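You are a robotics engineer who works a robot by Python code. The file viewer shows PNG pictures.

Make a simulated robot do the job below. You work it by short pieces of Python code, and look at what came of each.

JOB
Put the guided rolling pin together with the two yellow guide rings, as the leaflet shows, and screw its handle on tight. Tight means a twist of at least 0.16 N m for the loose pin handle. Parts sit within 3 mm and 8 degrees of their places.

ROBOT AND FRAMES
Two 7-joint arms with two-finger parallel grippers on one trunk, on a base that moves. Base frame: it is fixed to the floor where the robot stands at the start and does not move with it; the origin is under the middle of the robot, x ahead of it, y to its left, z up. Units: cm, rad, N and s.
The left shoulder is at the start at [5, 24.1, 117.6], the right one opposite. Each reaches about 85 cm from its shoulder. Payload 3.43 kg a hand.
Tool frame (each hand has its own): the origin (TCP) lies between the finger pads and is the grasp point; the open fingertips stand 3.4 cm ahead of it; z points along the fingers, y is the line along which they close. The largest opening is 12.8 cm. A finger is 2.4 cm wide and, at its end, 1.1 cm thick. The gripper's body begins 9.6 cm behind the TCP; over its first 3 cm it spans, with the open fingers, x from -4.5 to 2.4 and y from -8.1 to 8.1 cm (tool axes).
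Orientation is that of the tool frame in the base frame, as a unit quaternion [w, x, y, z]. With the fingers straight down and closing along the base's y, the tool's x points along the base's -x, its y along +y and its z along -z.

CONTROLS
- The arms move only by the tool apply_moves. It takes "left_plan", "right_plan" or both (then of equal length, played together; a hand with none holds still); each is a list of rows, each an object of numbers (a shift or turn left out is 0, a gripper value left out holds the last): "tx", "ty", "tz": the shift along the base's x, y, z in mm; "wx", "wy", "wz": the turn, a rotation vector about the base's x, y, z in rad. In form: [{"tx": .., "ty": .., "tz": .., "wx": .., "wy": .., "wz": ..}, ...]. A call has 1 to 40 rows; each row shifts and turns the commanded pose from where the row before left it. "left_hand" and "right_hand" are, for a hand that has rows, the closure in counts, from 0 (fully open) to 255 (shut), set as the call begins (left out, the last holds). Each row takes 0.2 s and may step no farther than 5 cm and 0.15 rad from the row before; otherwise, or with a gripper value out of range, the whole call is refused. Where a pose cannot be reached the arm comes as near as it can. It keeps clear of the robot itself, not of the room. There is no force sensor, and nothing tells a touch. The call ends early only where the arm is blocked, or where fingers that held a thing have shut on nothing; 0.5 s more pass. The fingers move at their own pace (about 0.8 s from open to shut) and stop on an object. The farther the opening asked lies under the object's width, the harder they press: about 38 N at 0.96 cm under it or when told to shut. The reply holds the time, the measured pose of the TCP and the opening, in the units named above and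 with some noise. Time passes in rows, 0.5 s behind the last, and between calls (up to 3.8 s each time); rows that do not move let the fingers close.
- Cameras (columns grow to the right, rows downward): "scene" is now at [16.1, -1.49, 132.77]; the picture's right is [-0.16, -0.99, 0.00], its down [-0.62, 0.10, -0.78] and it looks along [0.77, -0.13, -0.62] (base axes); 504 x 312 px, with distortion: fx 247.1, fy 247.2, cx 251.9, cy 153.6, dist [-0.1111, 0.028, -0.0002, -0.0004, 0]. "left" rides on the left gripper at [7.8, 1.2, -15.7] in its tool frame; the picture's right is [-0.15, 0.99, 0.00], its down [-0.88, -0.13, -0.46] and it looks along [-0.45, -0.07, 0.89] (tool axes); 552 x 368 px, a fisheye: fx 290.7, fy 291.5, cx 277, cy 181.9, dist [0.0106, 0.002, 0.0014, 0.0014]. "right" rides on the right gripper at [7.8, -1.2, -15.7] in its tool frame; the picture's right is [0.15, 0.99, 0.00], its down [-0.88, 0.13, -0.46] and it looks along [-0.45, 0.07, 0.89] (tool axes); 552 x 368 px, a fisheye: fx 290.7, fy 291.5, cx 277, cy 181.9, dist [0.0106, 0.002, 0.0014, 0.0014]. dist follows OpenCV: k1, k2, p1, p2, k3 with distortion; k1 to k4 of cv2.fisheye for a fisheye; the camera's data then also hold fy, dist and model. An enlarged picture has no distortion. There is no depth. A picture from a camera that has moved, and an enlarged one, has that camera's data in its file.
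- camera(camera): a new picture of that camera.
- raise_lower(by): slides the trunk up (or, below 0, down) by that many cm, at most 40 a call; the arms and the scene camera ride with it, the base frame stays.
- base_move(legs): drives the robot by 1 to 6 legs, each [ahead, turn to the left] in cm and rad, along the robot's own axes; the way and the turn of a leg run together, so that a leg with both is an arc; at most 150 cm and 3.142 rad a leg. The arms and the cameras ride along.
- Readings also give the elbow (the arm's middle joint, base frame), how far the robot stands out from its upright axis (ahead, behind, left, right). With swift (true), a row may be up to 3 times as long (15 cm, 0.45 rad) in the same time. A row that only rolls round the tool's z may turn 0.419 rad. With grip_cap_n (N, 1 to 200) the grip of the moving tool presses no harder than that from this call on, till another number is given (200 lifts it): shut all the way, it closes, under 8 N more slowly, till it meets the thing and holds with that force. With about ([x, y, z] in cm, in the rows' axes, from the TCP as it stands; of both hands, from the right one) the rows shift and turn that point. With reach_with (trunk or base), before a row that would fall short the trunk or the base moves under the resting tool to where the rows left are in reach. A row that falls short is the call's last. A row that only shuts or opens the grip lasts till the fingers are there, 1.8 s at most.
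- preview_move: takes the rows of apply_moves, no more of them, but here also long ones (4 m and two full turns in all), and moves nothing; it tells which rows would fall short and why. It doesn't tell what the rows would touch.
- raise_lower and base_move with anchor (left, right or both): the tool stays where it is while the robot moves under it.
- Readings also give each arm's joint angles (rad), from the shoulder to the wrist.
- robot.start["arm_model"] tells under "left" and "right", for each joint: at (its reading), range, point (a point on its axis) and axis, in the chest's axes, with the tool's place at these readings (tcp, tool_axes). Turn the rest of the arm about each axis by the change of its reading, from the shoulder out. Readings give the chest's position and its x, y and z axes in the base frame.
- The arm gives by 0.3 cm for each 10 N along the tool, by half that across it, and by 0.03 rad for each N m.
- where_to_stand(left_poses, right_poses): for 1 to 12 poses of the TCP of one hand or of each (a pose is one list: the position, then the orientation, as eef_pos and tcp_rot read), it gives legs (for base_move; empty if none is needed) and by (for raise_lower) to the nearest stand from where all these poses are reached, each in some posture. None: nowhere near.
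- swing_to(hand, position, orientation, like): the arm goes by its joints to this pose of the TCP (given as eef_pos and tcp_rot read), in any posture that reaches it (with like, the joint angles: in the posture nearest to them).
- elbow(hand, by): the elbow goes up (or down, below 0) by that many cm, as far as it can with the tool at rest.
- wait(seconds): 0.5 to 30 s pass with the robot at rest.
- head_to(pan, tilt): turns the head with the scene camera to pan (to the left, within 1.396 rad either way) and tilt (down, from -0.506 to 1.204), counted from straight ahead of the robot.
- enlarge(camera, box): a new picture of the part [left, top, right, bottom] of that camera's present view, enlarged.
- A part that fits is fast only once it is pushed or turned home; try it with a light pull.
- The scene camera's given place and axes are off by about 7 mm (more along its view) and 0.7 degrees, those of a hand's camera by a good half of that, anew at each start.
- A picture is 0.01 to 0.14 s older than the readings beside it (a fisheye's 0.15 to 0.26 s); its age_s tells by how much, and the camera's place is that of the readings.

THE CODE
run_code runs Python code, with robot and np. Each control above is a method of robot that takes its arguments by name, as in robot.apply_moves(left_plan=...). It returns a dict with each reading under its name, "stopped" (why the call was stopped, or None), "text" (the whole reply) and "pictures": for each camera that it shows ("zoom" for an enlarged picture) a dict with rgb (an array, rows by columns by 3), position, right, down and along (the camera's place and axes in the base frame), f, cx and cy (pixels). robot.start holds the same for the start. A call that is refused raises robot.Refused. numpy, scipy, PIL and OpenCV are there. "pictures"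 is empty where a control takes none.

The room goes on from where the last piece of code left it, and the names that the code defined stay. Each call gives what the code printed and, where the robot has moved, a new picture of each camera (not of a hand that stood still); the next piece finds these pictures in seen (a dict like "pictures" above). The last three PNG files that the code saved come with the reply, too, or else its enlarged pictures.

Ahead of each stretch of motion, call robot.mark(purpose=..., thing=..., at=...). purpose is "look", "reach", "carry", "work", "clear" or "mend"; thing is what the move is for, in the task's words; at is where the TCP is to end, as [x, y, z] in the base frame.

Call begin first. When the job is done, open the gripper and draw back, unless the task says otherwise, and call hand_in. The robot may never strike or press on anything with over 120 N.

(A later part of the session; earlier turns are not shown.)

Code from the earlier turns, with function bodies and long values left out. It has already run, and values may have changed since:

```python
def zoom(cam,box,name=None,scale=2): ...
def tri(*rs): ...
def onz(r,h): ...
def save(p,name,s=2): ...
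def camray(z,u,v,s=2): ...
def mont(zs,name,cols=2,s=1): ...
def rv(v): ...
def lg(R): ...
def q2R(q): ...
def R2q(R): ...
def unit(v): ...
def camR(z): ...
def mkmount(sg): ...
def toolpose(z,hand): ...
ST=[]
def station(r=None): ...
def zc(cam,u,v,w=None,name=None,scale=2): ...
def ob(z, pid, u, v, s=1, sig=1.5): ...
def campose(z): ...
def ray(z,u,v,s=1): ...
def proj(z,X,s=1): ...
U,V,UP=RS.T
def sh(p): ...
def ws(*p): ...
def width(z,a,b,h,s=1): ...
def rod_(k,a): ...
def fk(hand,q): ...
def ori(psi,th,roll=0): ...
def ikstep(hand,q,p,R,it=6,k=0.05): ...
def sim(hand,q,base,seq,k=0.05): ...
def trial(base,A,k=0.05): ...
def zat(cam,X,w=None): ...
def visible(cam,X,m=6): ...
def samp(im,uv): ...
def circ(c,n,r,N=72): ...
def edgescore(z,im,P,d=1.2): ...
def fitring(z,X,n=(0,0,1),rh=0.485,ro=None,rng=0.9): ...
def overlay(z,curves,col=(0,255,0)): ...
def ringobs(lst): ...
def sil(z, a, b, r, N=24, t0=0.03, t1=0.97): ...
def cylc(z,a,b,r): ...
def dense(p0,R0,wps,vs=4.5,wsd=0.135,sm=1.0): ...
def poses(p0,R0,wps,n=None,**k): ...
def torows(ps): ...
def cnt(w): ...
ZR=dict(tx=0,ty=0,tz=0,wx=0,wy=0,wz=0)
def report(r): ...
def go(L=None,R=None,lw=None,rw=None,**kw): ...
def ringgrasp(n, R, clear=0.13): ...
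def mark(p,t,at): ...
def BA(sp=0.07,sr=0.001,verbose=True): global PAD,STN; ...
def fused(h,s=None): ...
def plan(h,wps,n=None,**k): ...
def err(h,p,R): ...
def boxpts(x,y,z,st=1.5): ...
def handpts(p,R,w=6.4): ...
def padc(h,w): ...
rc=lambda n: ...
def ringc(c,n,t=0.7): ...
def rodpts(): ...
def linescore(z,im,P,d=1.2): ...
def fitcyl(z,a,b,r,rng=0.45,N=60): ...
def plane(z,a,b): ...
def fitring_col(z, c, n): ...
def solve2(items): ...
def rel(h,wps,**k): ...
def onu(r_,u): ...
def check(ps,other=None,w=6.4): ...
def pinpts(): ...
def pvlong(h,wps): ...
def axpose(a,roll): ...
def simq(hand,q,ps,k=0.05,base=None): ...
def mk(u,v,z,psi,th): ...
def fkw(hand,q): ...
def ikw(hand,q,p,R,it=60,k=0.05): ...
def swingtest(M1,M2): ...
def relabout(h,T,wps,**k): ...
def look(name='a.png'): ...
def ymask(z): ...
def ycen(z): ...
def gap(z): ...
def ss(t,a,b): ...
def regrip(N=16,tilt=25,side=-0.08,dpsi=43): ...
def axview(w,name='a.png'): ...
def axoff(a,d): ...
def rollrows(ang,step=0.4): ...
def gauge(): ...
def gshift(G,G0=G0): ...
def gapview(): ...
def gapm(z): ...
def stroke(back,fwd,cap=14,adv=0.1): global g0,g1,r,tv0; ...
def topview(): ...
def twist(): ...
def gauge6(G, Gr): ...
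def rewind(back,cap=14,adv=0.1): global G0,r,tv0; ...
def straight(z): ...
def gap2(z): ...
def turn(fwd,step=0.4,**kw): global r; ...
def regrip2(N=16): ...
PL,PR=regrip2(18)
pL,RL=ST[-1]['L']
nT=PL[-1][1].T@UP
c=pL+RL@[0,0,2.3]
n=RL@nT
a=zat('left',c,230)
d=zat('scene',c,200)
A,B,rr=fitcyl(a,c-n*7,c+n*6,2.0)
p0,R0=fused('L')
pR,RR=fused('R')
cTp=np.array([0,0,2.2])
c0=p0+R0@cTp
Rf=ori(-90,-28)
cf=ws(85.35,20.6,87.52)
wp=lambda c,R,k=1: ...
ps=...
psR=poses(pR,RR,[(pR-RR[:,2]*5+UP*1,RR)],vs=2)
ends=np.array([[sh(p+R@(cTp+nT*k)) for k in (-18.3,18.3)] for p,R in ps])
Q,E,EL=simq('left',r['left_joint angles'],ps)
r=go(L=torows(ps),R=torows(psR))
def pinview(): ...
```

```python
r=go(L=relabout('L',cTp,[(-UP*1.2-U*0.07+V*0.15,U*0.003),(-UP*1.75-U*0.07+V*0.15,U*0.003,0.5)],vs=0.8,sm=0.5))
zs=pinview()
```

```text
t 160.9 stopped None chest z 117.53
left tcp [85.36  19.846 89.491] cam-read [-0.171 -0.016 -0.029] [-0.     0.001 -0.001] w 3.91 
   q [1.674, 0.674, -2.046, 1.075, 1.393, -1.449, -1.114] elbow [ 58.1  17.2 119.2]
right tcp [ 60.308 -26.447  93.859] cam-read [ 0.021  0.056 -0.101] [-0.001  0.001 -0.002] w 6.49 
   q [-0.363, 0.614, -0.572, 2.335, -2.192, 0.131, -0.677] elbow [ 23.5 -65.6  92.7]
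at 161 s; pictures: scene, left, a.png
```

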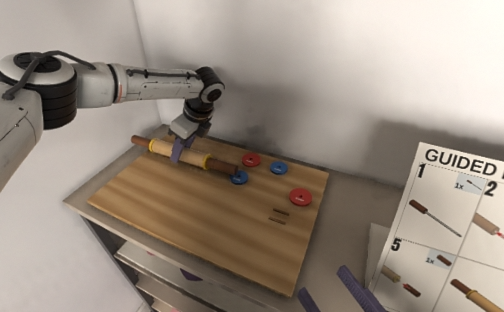

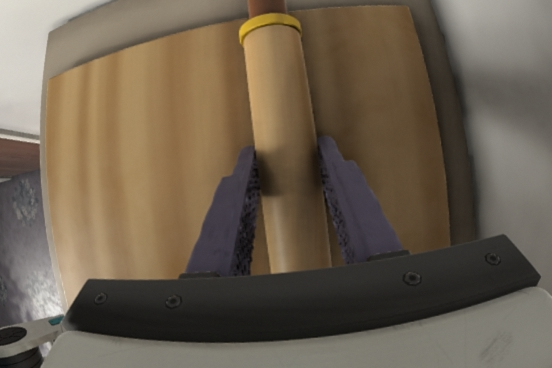

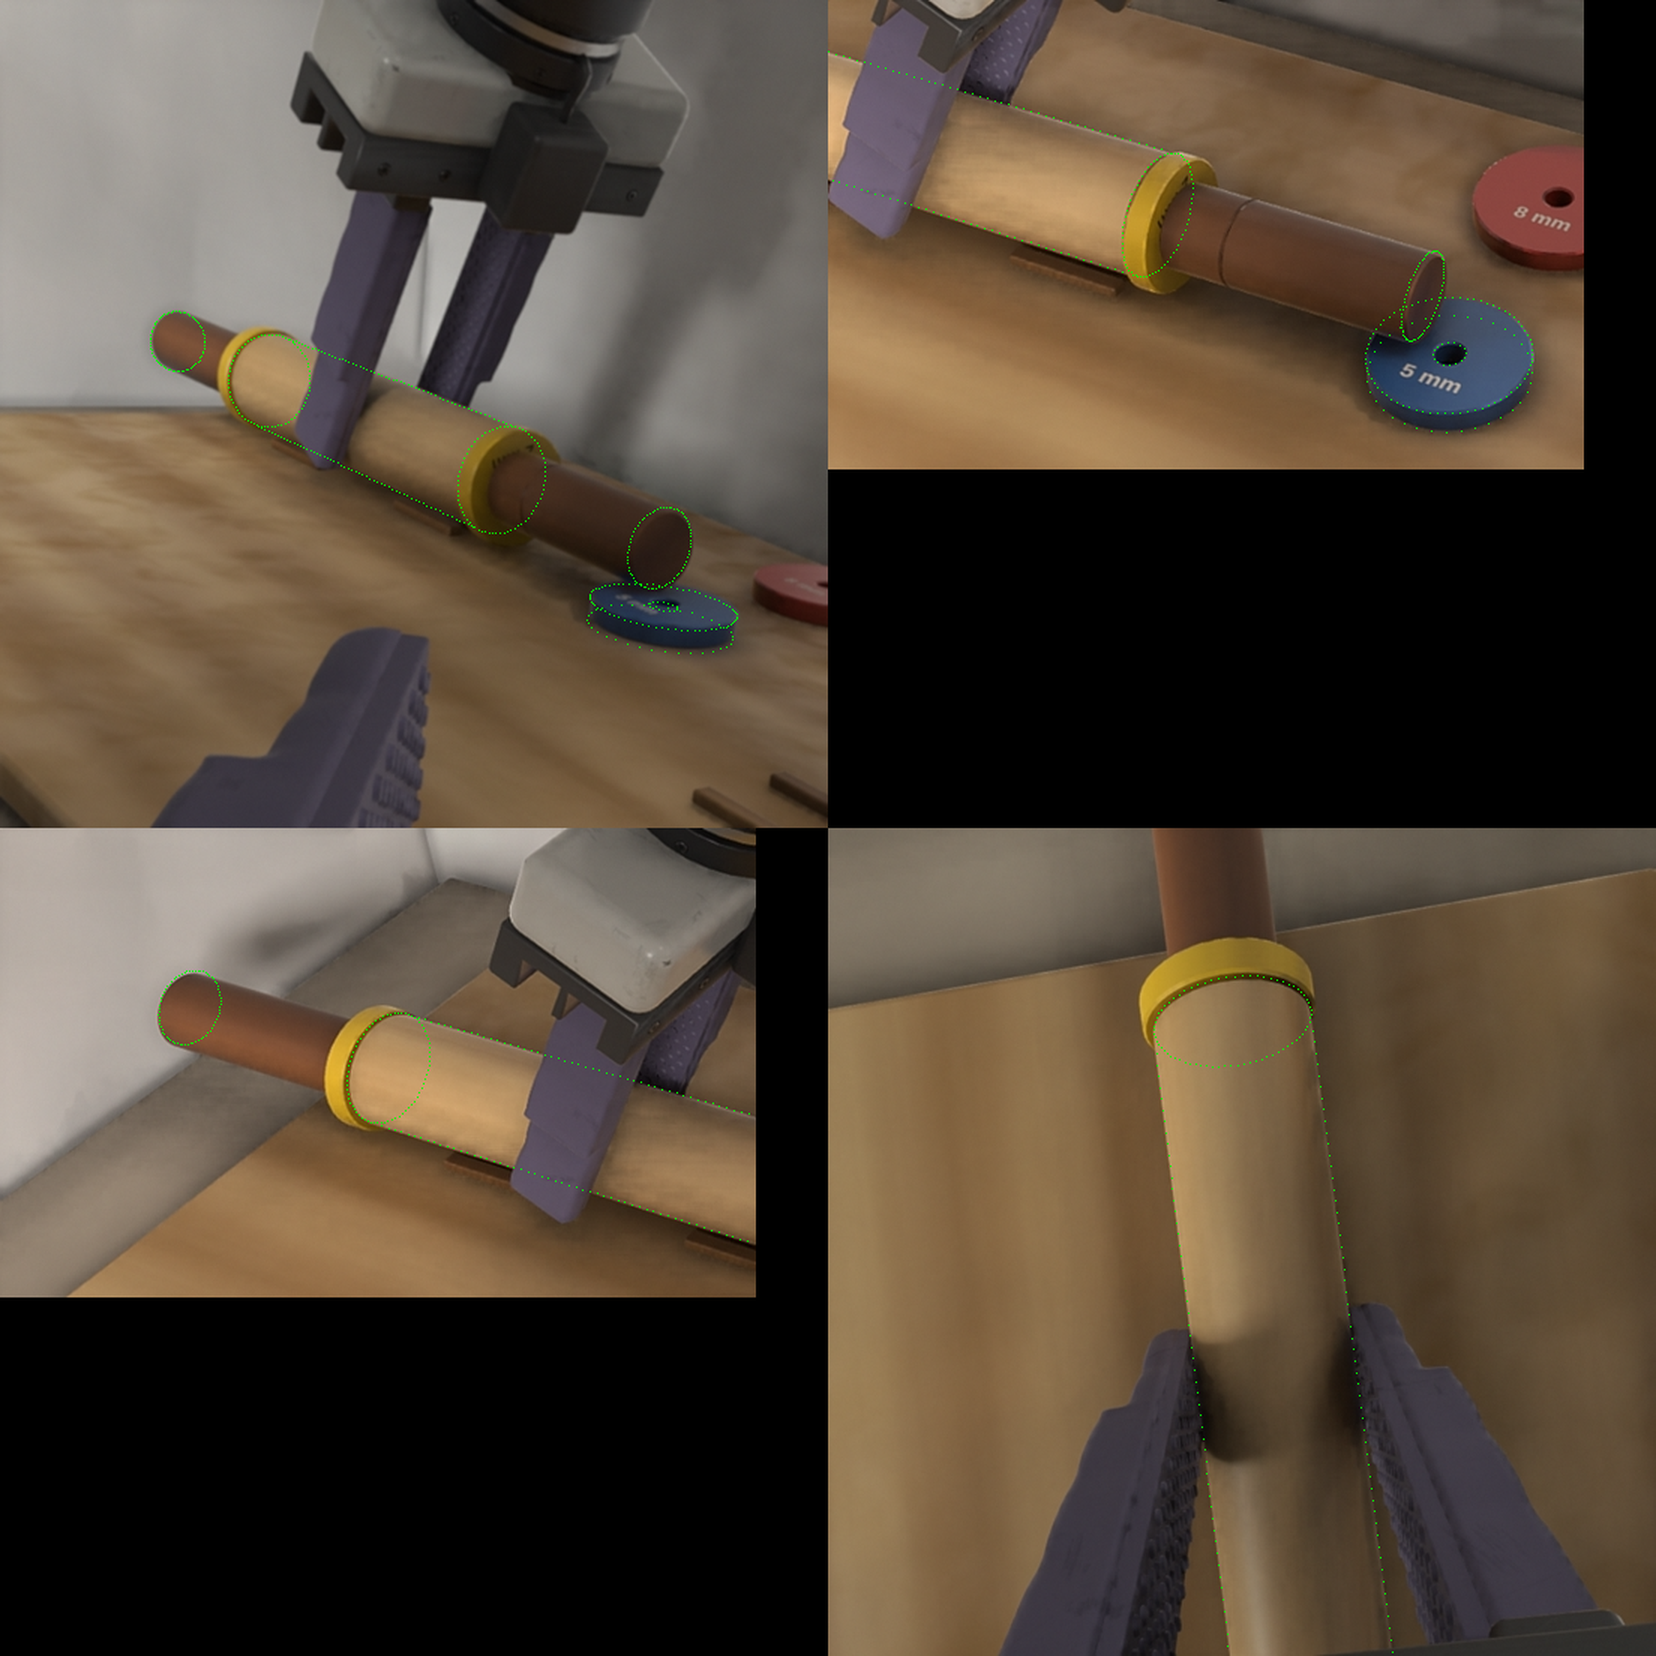

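```python
p0,R0=fused('L'); pe=ws(76,13,101)
mark('clear','assembled rolling pin',pe)
r=go(L=[ZR],lw=8.0)
p0,R0=fused('L'); ps=poses(p0,R0,[(p0+UP*6-V*2,R0,0.8),(pe,R0)]); check(ps,handpts(*fused('R'),6.5),8)
pv=robot.preview_move(left_plan=torows(ps))['text'];print(pv)
if pv.startswith('every'): r=go(L=torows(ps))
c=ws(85.35,20.85,87.5)
zs=[zat('left',c-V*10,100),zat('left',c+V*10,100),zat('right',c-V*7,130),zat('scene',c-V*10,190)]
mont(zs,'a.png',s=1.5)
oo,vis=ringobs([('scene',n) for n in ['r1','r2','b1','b2']])
```

```text
t 162.3 stopped None chest z 117.53
left tcp [85.414 19.934 89.553] cam-read [-0.07   0.029  0.073] [-0.  0.  0.] w 8.01 
   q [1.672, 0.674, -2.047, 1.079, 1.386, -1.449, -1.107] elbow [ 58.1  17.2 119.2]
right tcp [ 60.295 -26.47   93.853] cam-read [ 0.023  0.047 -0.107] [ 0.     0.001 -0.003] w 6.49 
   q [-0.363, 0.614, -0.572, 2.335, -2.192, 0.129, -0.677] elbow [ 23.5 -65.6  92.7]
wall shelf 9.0 {'wall': 17.7, 'back': 6.0, 'board': 10.5, 'leaf': 31.0, 'other': 29.3} 7 rows
every row is in reach
t 164.2 stopped None chest z 117.5
left tcp [ 75.86   12.822 101.052] cam-read [-0.052 -0.     0.052] [-0.     0.002  0.002] w 8.01 
   q [1.965, 0.85, -1.983, 1.674, 1.464, -1.782, -0.81] elbow [ 53.3  21.1 125.5]
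right tcp [ 60.293 -26.459  93.864] cam-read [ 0.023  0.048 -0.106] [-0.     0.002 -0.   ] w 6.49 
   q [-0.363, 0.614, -0.571, 2.337, -2.192, 0.133, -0.677] elbow [ 23.4 -65.7  92.4]
scene r1 [-0.021 -0.017  0.   ] 15.38 -0.003
scene r2 [ 0.032 -0.014  0.   ] 13.51 -0.006
scene b1 [ 0.002 -0.045  0.   ] 13.51 -0.008
scene b2 [ 0.008 -0.056  0.   ] 15.14 -0.008
at 164 s; pictures: scene, right, left, a.png
```

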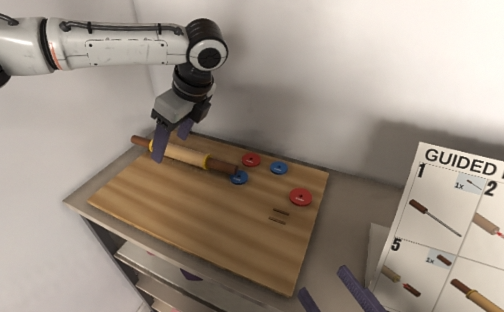

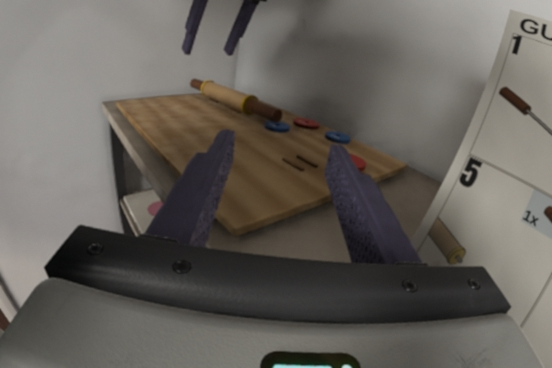

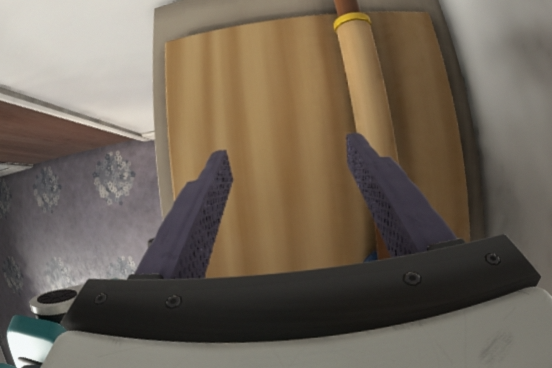

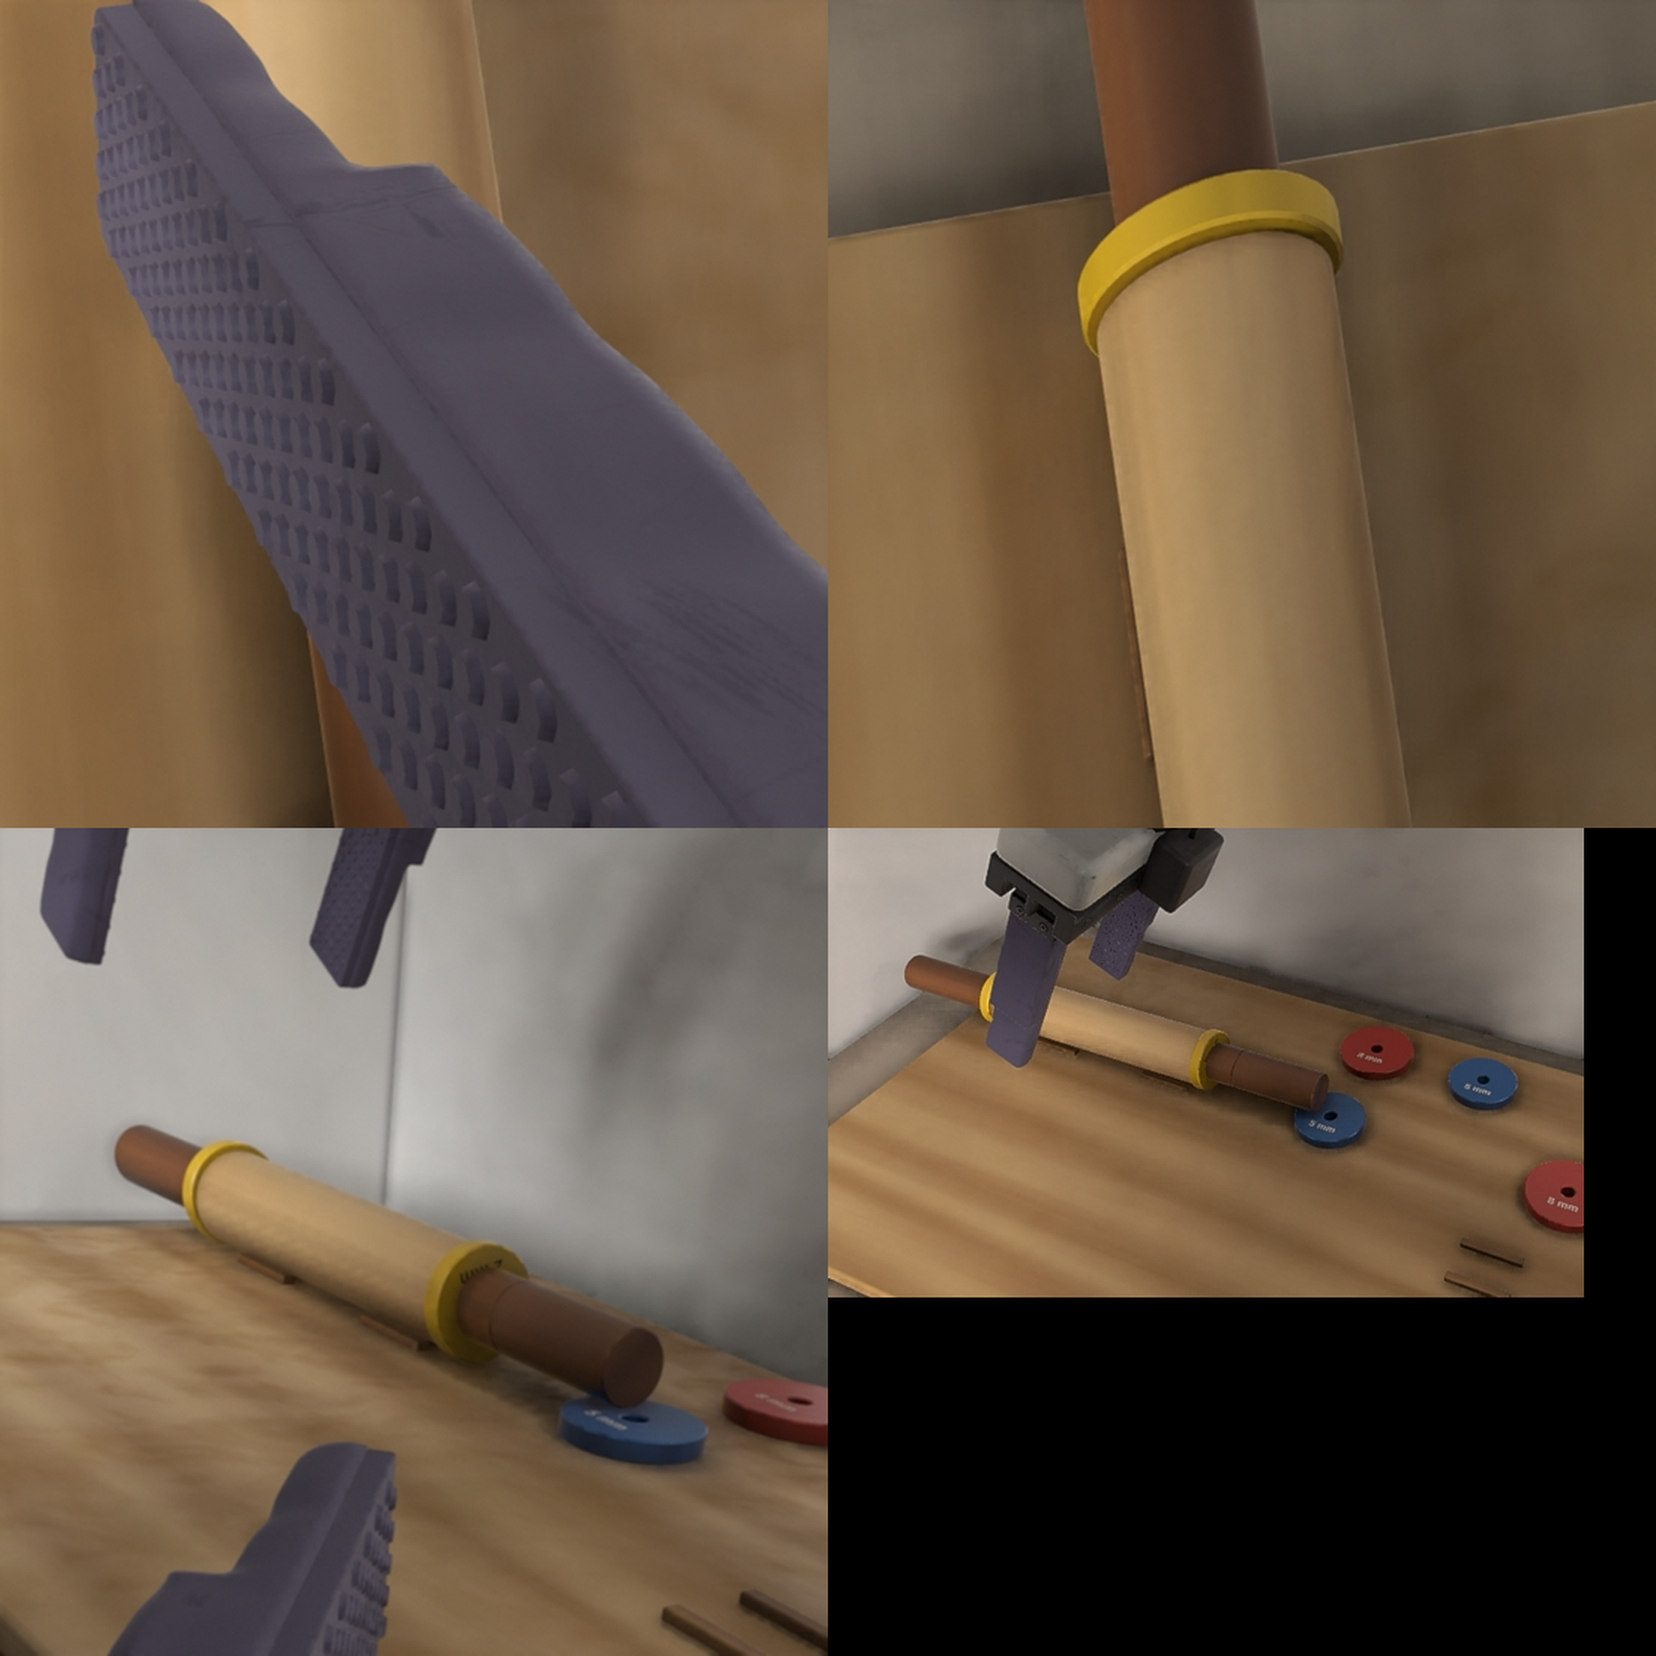

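```python
zs=[zat('scene',c-V*12,84),zat('right',c-V*14,92)]
mont(zs,'a.png',s=1.5)
```

```text
at 164 s; pictures: a.png
```

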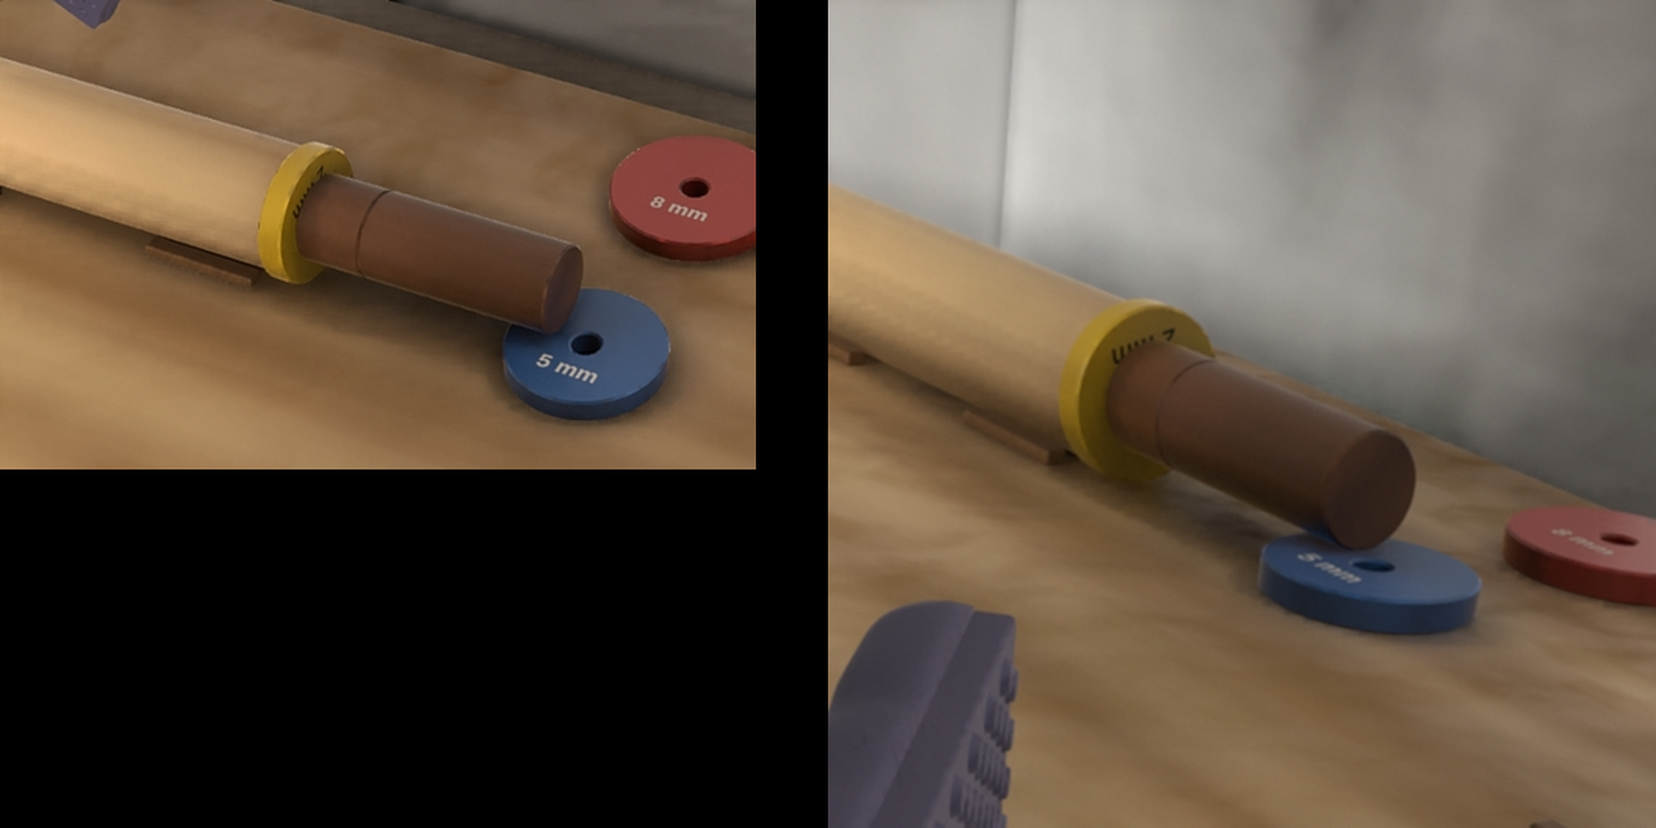

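Request:
hand_in()

```text
Handed in.
```

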